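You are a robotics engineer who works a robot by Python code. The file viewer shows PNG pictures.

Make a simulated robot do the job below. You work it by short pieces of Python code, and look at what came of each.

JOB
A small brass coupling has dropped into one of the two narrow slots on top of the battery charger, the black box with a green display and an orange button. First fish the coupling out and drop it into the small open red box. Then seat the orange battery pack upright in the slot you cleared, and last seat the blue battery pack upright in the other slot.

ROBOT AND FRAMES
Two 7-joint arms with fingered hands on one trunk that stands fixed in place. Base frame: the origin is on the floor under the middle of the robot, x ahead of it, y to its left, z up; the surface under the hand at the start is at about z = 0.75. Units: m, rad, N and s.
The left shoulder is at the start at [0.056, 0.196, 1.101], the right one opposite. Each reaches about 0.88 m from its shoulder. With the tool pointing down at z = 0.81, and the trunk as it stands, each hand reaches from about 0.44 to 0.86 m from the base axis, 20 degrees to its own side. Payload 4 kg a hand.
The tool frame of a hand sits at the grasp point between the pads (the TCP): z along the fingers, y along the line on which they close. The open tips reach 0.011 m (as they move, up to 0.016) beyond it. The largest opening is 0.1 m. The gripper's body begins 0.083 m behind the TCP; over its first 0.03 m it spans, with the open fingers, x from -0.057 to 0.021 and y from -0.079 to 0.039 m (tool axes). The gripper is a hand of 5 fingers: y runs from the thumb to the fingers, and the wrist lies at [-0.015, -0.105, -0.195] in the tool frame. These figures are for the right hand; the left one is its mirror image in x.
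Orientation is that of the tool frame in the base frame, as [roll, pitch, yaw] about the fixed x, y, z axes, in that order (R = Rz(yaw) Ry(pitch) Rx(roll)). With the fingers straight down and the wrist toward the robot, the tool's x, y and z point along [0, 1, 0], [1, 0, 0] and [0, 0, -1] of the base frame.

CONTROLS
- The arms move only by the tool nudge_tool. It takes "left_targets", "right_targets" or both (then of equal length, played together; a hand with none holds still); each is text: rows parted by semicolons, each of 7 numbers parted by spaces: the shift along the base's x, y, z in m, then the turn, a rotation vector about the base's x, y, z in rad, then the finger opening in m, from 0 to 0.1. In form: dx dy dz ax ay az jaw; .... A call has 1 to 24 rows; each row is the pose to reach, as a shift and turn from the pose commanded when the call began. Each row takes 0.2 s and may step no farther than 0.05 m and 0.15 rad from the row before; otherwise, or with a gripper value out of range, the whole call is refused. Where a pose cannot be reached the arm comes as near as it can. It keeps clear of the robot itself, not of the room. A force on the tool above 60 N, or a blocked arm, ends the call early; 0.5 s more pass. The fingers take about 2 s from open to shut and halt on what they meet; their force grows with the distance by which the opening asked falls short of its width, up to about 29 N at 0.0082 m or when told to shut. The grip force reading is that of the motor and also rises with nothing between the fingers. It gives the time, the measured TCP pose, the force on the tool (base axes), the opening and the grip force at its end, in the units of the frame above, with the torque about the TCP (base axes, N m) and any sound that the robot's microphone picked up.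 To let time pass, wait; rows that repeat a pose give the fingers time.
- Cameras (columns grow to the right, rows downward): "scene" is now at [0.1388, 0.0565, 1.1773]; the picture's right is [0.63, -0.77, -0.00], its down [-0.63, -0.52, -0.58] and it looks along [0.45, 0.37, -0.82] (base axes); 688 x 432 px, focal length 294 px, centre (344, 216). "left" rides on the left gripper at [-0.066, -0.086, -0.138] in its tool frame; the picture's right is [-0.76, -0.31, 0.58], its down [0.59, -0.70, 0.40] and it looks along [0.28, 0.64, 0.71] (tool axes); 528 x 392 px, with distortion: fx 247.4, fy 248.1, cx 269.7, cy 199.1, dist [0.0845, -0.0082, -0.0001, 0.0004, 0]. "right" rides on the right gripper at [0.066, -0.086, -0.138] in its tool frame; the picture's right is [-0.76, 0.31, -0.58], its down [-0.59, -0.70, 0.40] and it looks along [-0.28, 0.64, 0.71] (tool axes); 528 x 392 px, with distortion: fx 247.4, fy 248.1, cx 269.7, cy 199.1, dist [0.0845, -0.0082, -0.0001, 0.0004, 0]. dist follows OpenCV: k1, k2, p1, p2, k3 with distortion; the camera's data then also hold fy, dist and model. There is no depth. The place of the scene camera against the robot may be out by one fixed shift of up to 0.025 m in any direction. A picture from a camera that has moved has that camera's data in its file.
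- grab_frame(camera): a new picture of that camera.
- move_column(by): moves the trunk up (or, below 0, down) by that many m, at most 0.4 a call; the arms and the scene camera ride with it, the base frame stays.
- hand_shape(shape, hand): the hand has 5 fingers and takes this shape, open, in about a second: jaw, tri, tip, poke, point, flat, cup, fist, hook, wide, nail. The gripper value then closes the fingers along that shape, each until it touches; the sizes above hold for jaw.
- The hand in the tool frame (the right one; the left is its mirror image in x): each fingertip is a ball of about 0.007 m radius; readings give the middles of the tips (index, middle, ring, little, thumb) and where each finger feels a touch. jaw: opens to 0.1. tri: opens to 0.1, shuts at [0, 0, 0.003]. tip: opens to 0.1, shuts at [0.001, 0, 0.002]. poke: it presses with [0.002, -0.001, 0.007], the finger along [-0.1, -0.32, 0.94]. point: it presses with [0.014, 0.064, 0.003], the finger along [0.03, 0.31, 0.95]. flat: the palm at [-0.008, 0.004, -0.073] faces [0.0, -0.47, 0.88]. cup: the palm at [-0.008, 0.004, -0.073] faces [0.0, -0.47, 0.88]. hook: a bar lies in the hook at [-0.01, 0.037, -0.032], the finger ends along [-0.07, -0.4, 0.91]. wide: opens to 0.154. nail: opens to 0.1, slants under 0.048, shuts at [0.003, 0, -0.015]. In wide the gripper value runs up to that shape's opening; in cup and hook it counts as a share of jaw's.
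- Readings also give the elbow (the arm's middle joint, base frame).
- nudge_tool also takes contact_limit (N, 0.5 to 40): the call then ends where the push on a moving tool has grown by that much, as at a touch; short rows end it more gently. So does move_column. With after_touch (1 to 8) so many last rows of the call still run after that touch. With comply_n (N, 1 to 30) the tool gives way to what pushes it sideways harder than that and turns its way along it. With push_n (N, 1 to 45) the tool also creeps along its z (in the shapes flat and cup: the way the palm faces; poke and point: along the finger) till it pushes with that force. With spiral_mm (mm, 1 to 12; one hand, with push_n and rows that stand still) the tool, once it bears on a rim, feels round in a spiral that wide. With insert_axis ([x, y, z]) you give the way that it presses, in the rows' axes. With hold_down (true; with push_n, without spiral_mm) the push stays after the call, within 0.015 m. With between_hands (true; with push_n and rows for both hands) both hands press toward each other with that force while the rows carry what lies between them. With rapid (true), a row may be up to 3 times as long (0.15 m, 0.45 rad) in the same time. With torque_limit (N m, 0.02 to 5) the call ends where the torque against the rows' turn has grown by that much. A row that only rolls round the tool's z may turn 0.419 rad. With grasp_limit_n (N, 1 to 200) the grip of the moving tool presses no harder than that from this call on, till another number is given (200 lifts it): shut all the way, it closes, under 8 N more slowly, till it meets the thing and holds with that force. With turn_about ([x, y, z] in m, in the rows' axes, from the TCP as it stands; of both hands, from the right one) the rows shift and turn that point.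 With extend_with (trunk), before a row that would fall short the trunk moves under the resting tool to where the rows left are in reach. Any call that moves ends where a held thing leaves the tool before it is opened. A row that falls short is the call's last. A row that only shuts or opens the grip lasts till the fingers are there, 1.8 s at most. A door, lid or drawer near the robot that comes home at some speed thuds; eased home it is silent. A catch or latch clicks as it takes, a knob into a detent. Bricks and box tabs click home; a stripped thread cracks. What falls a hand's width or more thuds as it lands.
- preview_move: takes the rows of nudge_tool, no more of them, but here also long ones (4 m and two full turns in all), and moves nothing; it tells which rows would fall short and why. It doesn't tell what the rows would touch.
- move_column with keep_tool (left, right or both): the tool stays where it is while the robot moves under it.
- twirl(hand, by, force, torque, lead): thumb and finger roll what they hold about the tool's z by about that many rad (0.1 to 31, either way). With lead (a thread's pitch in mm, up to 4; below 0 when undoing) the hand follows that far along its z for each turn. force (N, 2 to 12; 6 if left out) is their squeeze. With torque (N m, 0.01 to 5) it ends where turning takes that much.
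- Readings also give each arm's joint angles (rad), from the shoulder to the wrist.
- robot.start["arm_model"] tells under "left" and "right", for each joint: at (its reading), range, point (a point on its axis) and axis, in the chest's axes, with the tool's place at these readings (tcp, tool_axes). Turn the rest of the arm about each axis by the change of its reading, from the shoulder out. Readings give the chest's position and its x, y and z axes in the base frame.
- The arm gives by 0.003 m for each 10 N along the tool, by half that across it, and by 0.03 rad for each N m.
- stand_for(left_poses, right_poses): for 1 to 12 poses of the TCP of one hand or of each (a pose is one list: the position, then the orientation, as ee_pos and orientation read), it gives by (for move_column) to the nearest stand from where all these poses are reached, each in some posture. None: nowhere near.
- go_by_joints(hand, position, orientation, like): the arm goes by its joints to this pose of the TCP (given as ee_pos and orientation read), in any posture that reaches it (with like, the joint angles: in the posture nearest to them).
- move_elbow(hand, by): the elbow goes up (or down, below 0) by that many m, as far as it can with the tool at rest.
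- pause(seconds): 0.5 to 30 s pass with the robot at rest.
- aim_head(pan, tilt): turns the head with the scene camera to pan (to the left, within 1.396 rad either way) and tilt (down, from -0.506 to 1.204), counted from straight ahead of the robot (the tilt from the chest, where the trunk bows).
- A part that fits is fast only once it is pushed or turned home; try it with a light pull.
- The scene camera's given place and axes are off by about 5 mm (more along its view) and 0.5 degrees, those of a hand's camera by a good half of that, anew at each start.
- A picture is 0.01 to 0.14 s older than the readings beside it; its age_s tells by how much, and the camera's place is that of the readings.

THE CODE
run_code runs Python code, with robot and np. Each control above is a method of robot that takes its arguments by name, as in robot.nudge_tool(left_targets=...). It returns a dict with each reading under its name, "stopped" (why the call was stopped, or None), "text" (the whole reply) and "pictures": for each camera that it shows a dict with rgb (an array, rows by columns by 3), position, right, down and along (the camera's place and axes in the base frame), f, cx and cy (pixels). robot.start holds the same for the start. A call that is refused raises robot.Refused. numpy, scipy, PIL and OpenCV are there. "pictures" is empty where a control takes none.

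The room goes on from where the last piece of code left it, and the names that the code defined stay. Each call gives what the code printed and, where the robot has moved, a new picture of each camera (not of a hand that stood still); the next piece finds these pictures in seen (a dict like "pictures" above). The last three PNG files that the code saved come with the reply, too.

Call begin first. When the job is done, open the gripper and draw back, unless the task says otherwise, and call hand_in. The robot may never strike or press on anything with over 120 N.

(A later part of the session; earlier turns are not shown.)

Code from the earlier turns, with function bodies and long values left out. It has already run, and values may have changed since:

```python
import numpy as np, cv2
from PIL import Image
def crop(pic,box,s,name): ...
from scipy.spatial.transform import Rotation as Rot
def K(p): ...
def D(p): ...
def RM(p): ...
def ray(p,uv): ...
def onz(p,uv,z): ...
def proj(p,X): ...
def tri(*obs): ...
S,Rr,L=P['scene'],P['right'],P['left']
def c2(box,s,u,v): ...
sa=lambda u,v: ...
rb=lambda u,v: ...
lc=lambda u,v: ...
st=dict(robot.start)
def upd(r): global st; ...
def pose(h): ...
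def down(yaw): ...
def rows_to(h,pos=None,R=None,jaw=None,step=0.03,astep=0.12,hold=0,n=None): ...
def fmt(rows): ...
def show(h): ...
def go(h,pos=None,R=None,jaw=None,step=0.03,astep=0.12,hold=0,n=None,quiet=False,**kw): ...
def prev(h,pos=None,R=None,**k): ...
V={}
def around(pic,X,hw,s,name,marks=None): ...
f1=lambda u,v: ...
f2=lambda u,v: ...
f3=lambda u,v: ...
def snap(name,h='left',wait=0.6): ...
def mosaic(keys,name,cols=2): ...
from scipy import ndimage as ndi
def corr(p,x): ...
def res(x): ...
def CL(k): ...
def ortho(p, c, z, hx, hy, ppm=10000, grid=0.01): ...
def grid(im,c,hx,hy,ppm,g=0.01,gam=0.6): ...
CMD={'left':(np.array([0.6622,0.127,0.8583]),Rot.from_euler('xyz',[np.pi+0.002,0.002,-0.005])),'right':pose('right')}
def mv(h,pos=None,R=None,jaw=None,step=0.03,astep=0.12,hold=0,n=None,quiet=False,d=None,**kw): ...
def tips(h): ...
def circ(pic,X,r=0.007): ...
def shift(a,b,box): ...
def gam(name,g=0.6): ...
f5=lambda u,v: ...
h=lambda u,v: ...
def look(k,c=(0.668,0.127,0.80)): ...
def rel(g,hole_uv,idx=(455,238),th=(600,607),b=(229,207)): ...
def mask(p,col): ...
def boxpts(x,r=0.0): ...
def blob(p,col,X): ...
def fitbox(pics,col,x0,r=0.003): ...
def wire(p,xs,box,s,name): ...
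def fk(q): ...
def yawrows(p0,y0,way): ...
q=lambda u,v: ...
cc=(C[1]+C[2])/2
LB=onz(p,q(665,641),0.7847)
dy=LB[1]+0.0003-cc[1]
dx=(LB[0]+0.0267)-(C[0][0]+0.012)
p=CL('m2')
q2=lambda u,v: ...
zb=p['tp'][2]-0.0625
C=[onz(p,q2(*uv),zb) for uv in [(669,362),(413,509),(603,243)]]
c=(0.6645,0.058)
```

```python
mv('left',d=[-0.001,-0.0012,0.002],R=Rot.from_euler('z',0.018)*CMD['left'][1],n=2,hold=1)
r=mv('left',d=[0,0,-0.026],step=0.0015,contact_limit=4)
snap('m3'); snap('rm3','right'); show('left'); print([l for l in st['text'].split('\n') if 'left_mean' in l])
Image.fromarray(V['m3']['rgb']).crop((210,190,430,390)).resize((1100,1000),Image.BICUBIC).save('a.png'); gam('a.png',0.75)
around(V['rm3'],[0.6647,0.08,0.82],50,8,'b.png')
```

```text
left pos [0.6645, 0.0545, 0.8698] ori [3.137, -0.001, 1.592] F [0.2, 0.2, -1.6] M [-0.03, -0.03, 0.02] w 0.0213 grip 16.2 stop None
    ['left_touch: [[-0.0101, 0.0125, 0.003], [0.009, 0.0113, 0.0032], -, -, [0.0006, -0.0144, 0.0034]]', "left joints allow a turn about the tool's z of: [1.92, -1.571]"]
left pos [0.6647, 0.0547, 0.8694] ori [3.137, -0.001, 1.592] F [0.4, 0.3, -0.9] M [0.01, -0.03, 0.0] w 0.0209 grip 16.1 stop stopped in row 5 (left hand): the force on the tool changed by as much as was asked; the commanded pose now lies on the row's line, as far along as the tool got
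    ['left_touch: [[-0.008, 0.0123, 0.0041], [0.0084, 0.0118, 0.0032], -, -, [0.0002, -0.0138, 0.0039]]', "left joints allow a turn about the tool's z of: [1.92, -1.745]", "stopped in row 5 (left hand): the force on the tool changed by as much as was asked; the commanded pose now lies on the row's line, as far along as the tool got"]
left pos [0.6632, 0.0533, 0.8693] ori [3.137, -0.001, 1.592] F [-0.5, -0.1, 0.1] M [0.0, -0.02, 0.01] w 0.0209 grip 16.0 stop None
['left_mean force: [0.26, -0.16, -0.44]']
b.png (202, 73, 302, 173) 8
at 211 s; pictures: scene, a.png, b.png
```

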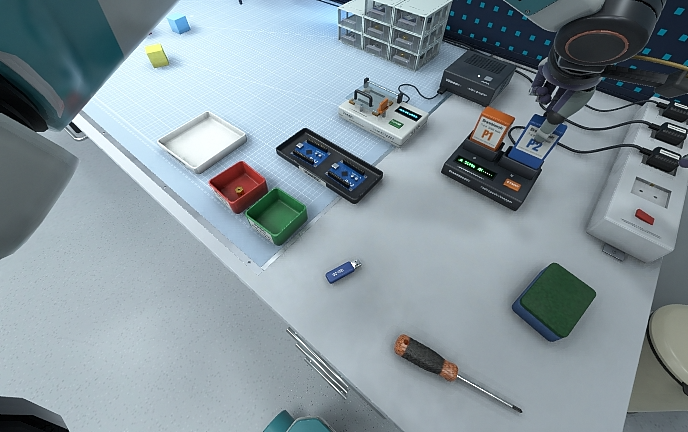

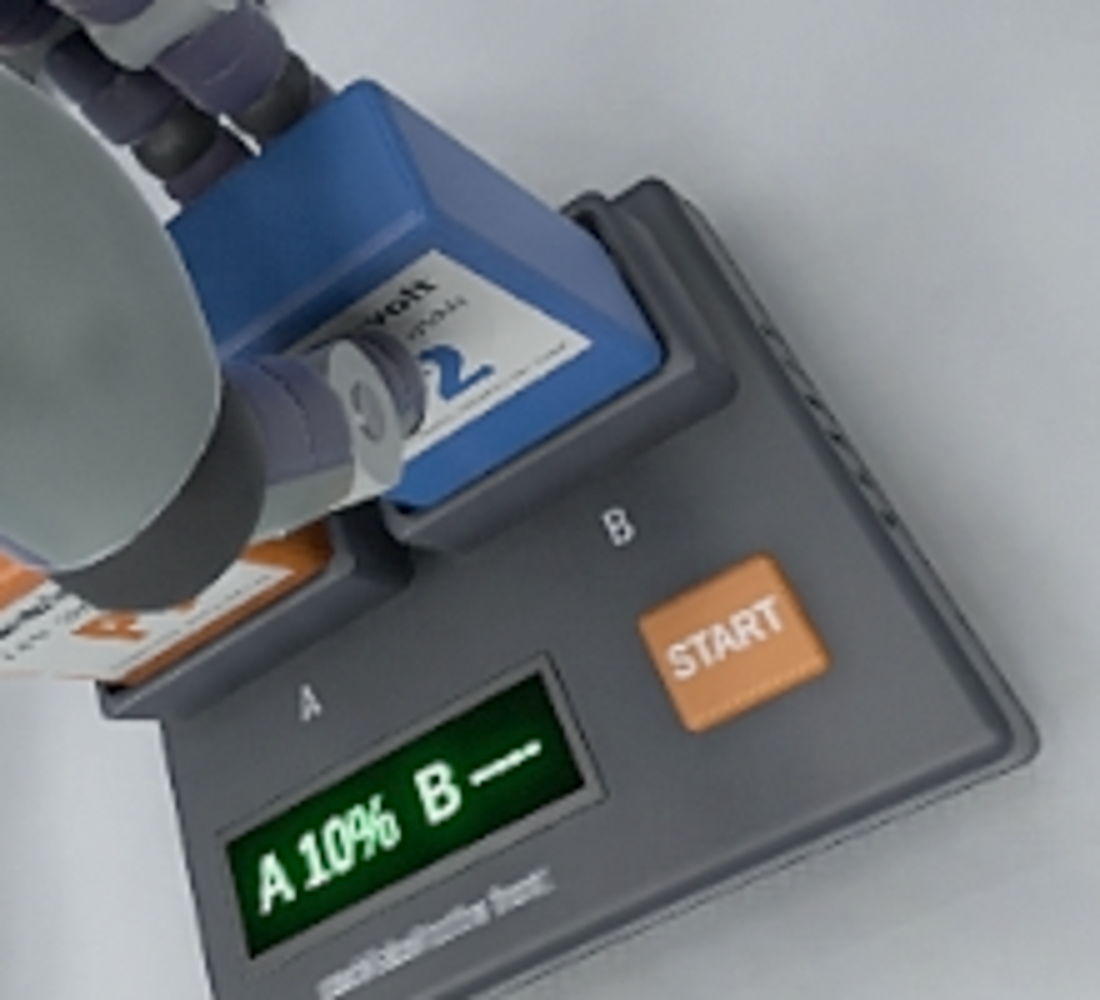

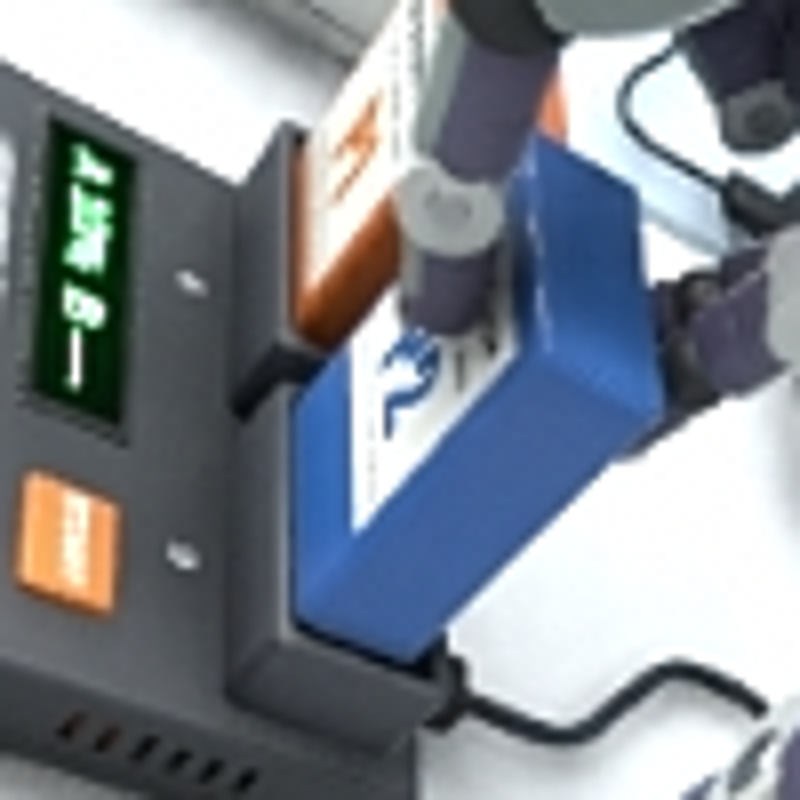

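```python
def offs(k,corners,letter,qq):
    p=CL(k); zb=p['tp'][2]-0.0625
    C=[onz(p,qq(*uv),zb) for uv in corners]; Lt=onz(p,qq(*letter),0.7847)
    print(k,'zb',round(zb,4),'front-right',(C[0]-Lt)[:2],'front-left',(C[1]-Lt)[:2],'back-right',(C[2]-Lt)[:2])
offs('h0',[(692,538),(398,724),(617,408)],(706,768),lambda u,v:c2((230,170),6,u,v))
offs('m1',[(682,428),(388,612),(606,298)],(665,641),q)
offs('m2',[(669,362),(413,509),(603,243)],(636,532),q2)
offs('m3',[(666,363),(412,510),(600,245)],(619,526),q2)
c=(0.6645,0.058)
Image.fromarray(np.vstack([grid(ortho(CL(k),c,0.8055,0.025,0.04,11000),c,0.025,0.04,11000,g=0.005) for k in ['m2','m3']])).save('o.png')
print(CMD['left'][0])
```

```text
h0 zb 0.827 front-right [ 0.0147 -0.0252] front-left [0.0144 0.0267] back-right [ 0.0366 -0.0255]
m1 zb 0.8125 front-right [ 0.0145 -0.0243] front-left [0.0143 0.0278] back-right [ 0.0366 -0.0243]
m2 zb 0.8057 front-right [ 0.0138 -0.0247] front-left [0.0155 0.0287] back-right [ 0.0377 -0.0252]
m3 zb 0.8068 front-right [ 0.012  -0.0266] front-left [0.0124 0.0266] back-right [ 0.0358 -0.0264]
[0.6647 0.0547 0.8694]
at 211 s; pictures: o.png
```

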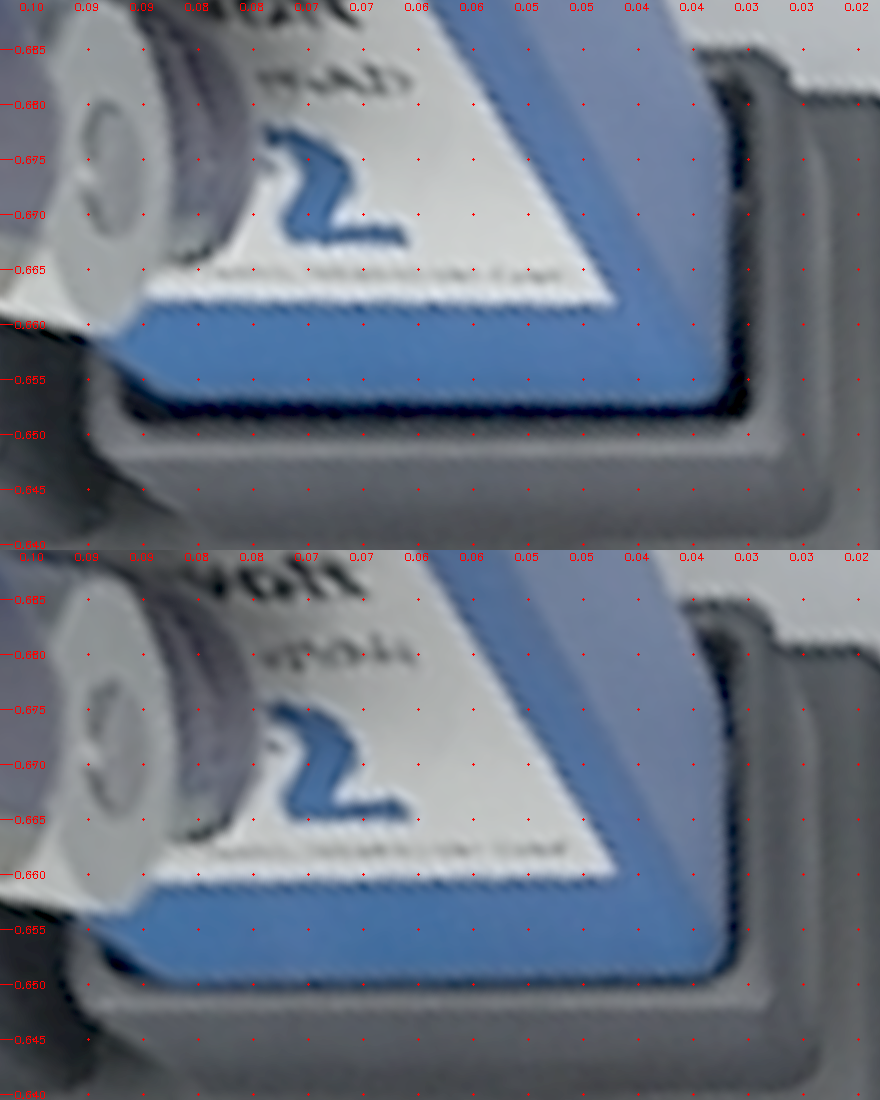

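```python
mv('left',d=[0.0016,0.0002,0.0025],n=2,hold=1)
def letterB(k):
    p=CL(k); u,v=proj(p,[0.6387,0.0575,0.7847])[0]; u0,v0=int(u)-9,int(v)-9
    g=p['rgb'][v0:v0+19,u0:u0+19].astype(float).mean(2); w=np.clip(g-np.median(g)-15,0,None); cy,cx=ndi.center_of_mass(w); return (u0+cx,v0+cy)
def chk(k):
    p=CL(k); zb=p['tp'][2]-0.0625
    C=[onz(p,q2(*uv),zb) for uv in [(666,363),(412,510)]]; Lt=onz(p,letterB(k),0.7847)
    o=((C[0]+C[1])/2-Lt)[:2]; print(k,'zb %.4f'%zb,o); return o
chk('m2'); chk('m3'); snap('m4'); o=chk('m4')
Image.fromarray(np.vstack([grid(ortho(CL(k),c,0.8055,0.025,0.04,11000),c,0.025,0.04,11000,g=0.005) for k in ['m4']])).save('o.png')
```

```text
left pos [0.6662, 0.0544, 0.8691] ori [3.138, 0.002, 1.594] F [-0.4, 0.1, -0.7] M [0.0, 0.02, 0.0] w 0.0209 grip 15.6 stop None
    ['left_touch: [[-0.0078, 0.0128, 0.0043], [0.0098, 0.0118, 0.003], -, -, [-0.0004, -0.0138, 0.003]]', "left joints allow a turn about the tool's z of: [1.92, -1.571]"]
m2 zb 0.8057 [0.0149 0.0022]
m3 zb 0.8068 [ 0.0123 -0.0002]
m4 zb 0.8067 [0.0149 0.    ]
at 213 s; pictures: scene, o.png
```

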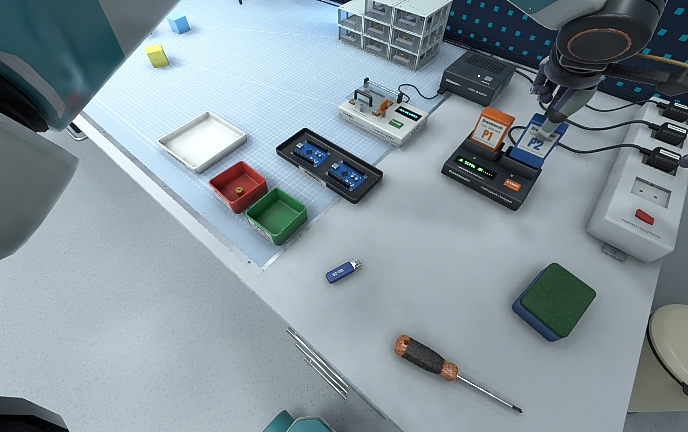

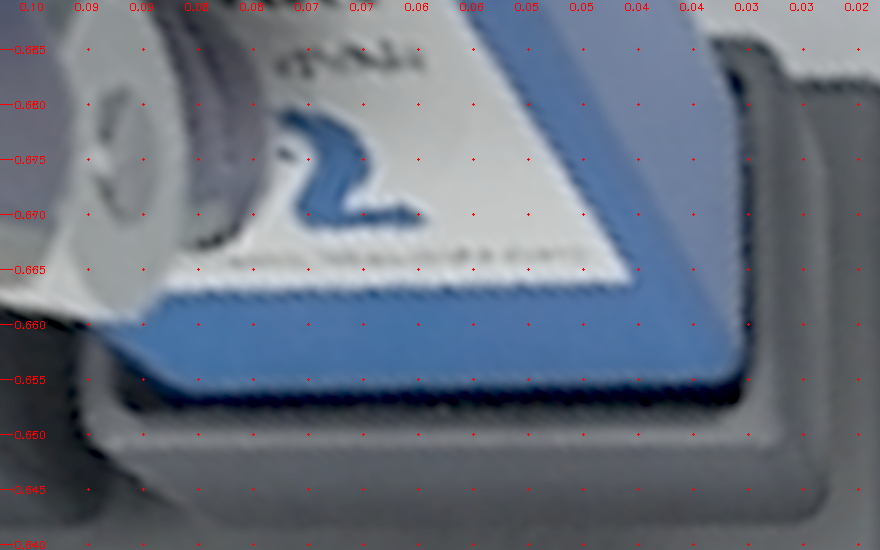

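```python
mv('left',d=[-0.0003,0.0005,0],R=Rot.from_euler('z',-0.006)*CMD['left'][1],n=1,quiet=True)
r=mv('left',d=[0,0,-0.027],step=0.0015,contact_limit=4)
snap('m5'); snap('rm5','right'); show('left'); print([l for l in st['text'].split('\n') if 'left_mean' in l]); chk('m5')
Image.fromarray(V['m5']['rgb']).crop((210,190,430,390)).resize((1100,1000),Image.BICUBIC).save('a.png'); gam('a.png',0.75)
around(V['rm5'],[0.6647,0.08,0.82],50,8,'b.png')
```

```text
left pos [0.667, 0.0554, 0.8481] ori [3.137, 0.001, 1.583] F [0.4, 0.3, 0.1] M [-0.02, -0.02, 0.01] w 0.0207 grip 16.0 stop stopped in row 17 (left hand): the force on the tool changed by as much as was asked; the commanded pose now lies on the row's line, as far along as the tool got
    ['left_touch: [[-0.0085, 0.0119, 0.0035], [0.0087, 0.0118, 0.0026], -, -, [0.0003, -0.0143, 0.0025]]', "left joints allow a turn about the tool's z of: [1.745, -1.571]", "stopped in row 17 (left hand): the force on the tool changed by as much as was asked; the commanded pose now lies on the row's line, as far along as the tool got"]
left pos [0.667, 0.0554, 0.8481] ori [3.137, 0.001, 1.583] F [-0.8, -0.6, -0.2] M [0.01, 0.02, 0.0] w 0.0207 grip 15.9 stop None
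['left_mean force: [-0.44, 0.04, -0.35]']
m5 zb 0.7856 [0.0157 0.0015]
b.png (202, 73, 302, 173) 8
at 218 s; pictures: scene, left, a.png, b.png
```

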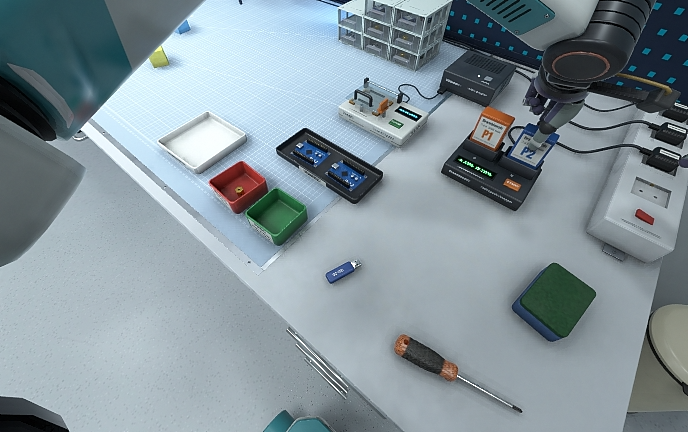

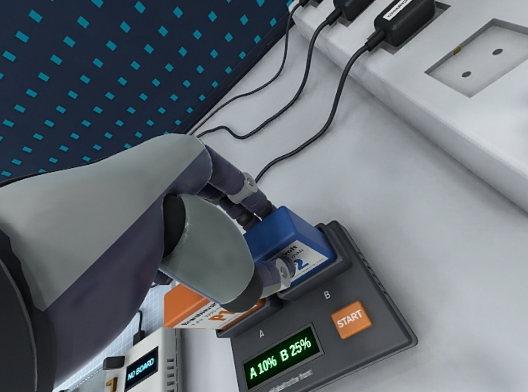

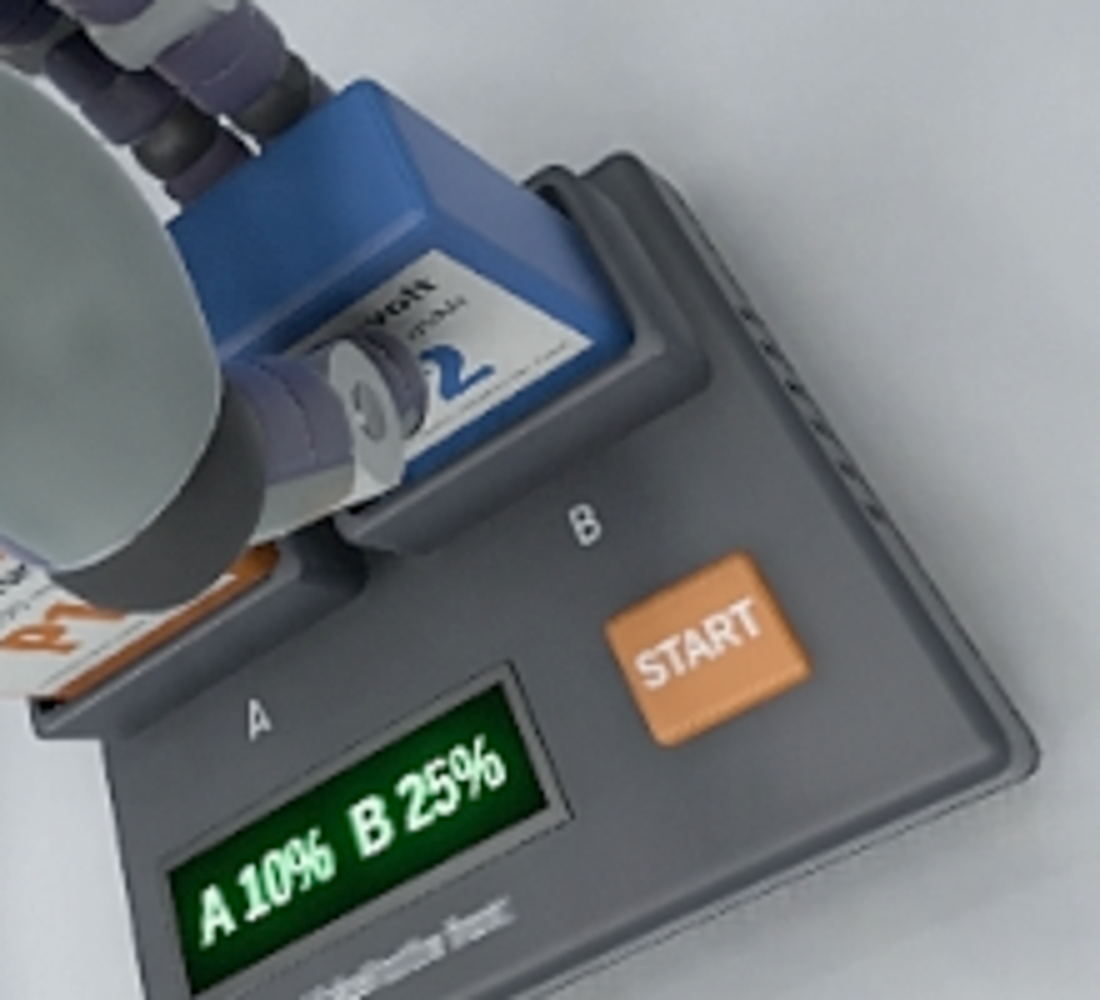

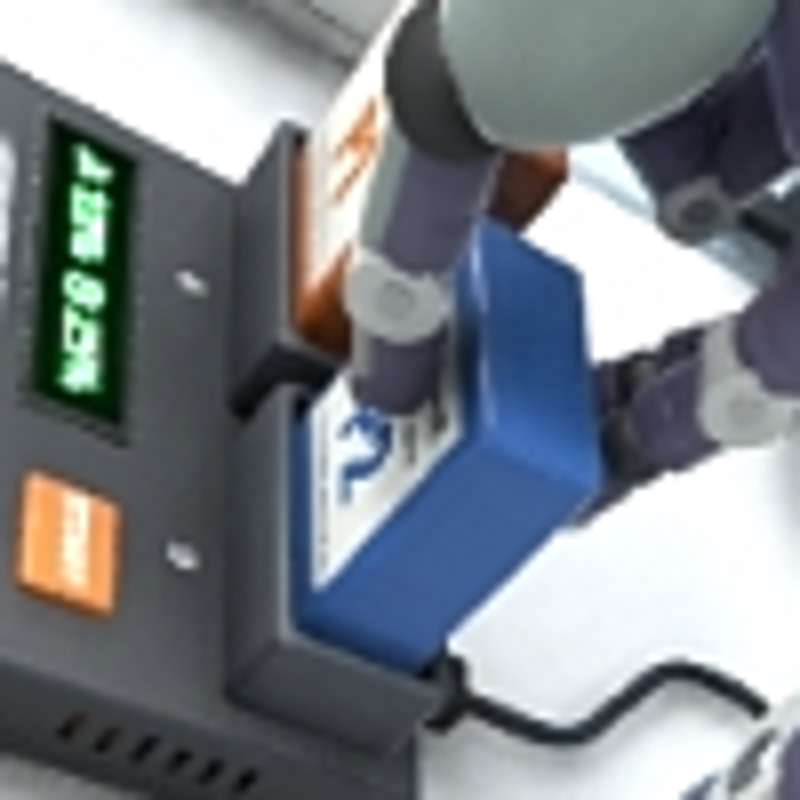

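```python
mv('left',jaw=0.03,hold=4,quiet=True)
mv('left',jaw=0.05,hold=3)
mv('left',d=[0,0,0.08],step=0.012)
mv('left',[0.58,0.16,0.95],jaw=0.1,quiet=True); snap('z0')
mv('left',[0.52,0.30,1.03],quiet=True)
mv('right',[0.58,-0.18,1.0],quiet=True)
upd(robot.pause(seconds=2))
Sf=robot.grab_frame(camera='scene')['pictures']['scene']
Image.fromarray(np.hstack([S['rgb'],Sf['rgb']])).save('a.png')
around(CL('z0'),[0.65,0.09,0.81],80,6,'b.png')
crop(Sf,(190,90,570,260),3,'c.png')
p=CL('z0'); print(fitbox([p,V['rm5']][:1],'o',[0.665,0.13,1.57,0.052,0.026,0.864,0.805]) if False else '')
```

```text
left pos [0.6652, 0.0567, 0.8485] ori [3.137, 0.001, 1.583] F [-0.7, -0.2, 0.4] M [0.01, 0.03, 0.02] w 0.0476 grip 0.0 stop None
    ["left joints allow a turn about the tool's z of: [1.745, -1.571]"]
left pos [0.6651, 0.0544, 0.9288] ori [3.137, 0.001, 1.583] F [0.1, -0.6, 0.7] M [0.04, 0.02, 0.04] w 0.0476 grip 0.0 stop None
    ["left joints allow a turn about the tool's z of: [1.92, -1.745]"]
b.png (286, 115, 446, 275) 6
at 231 s; pictures: scene, right, left, a.png, b.png, c.png
```

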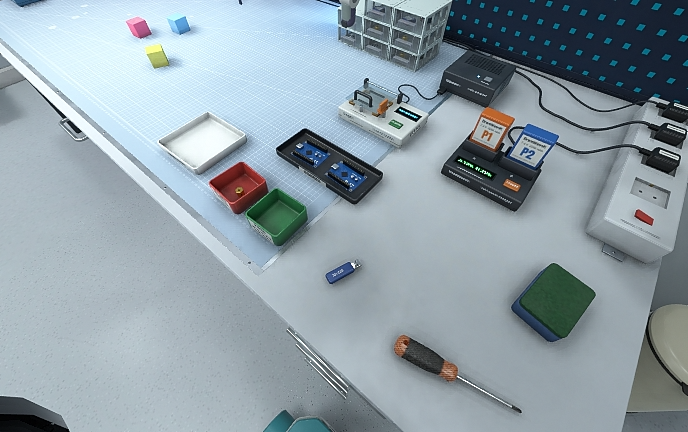

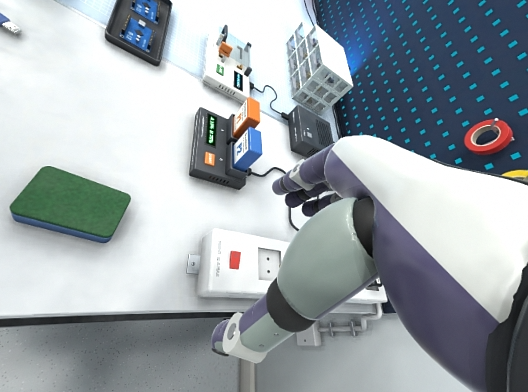

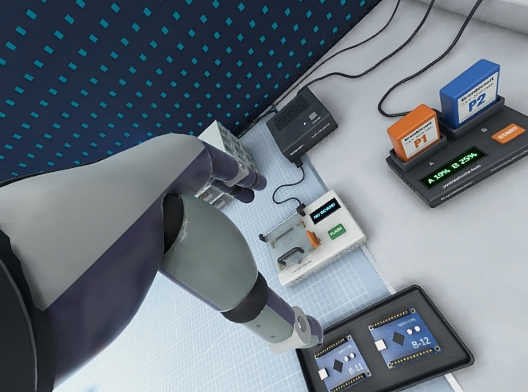

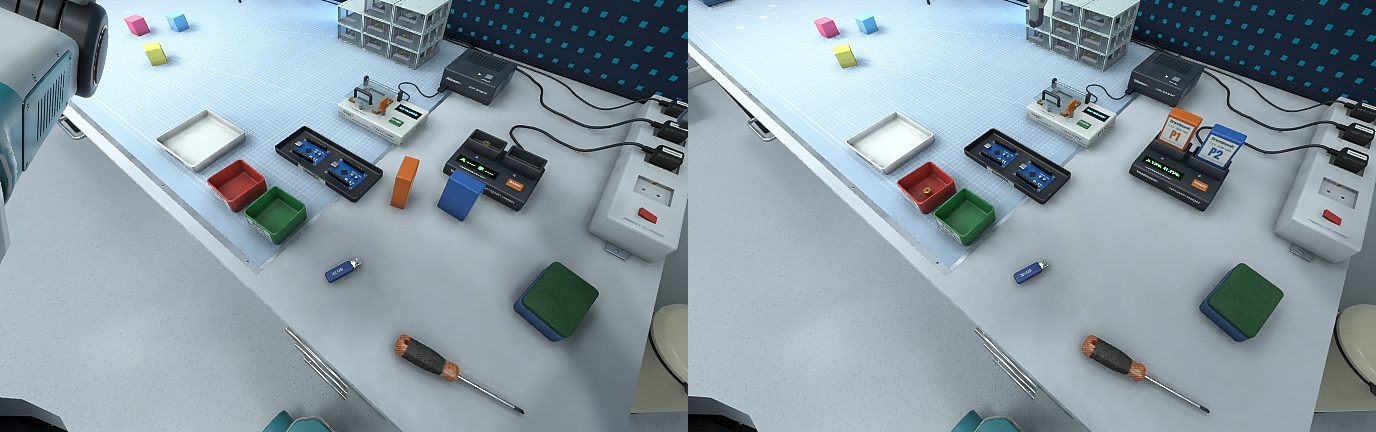

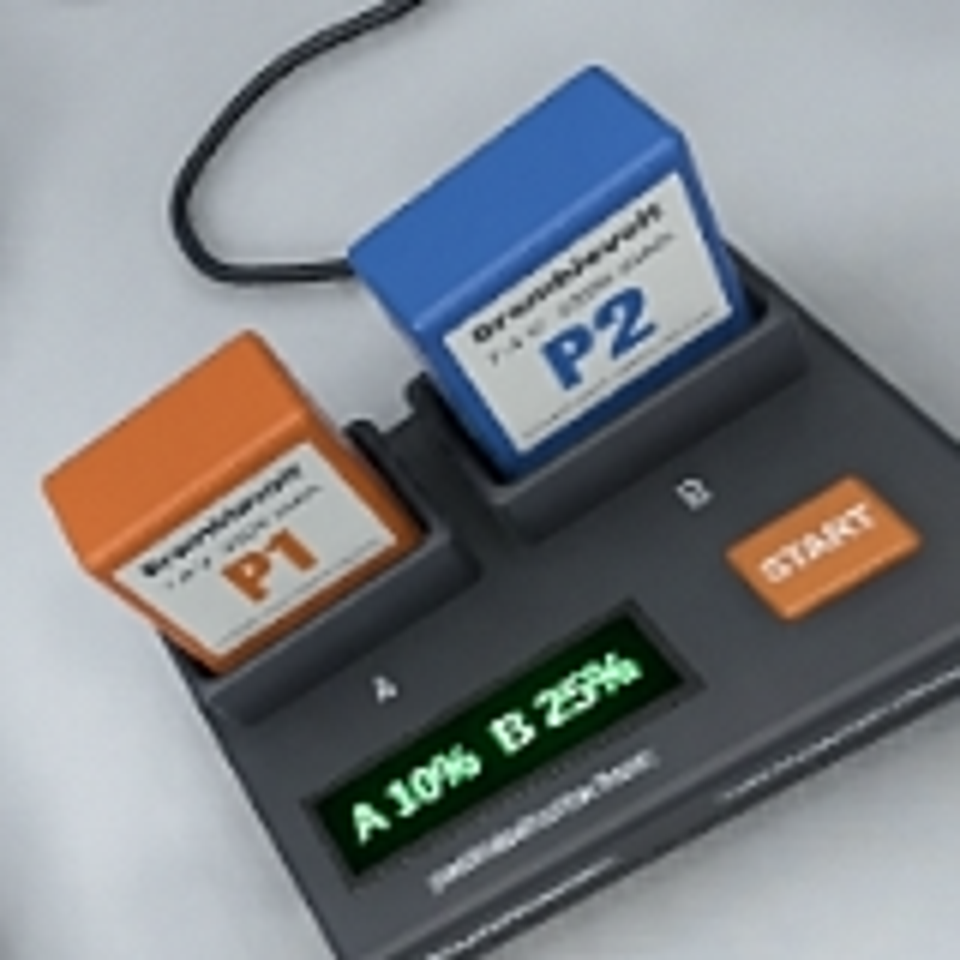

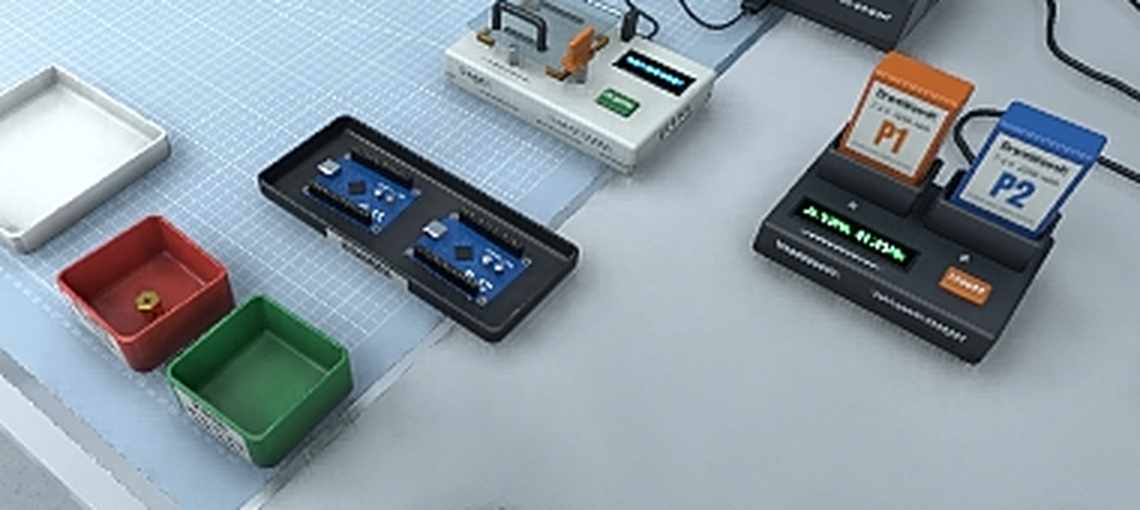

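Request:
hand_in()

```text
Handed in.
```

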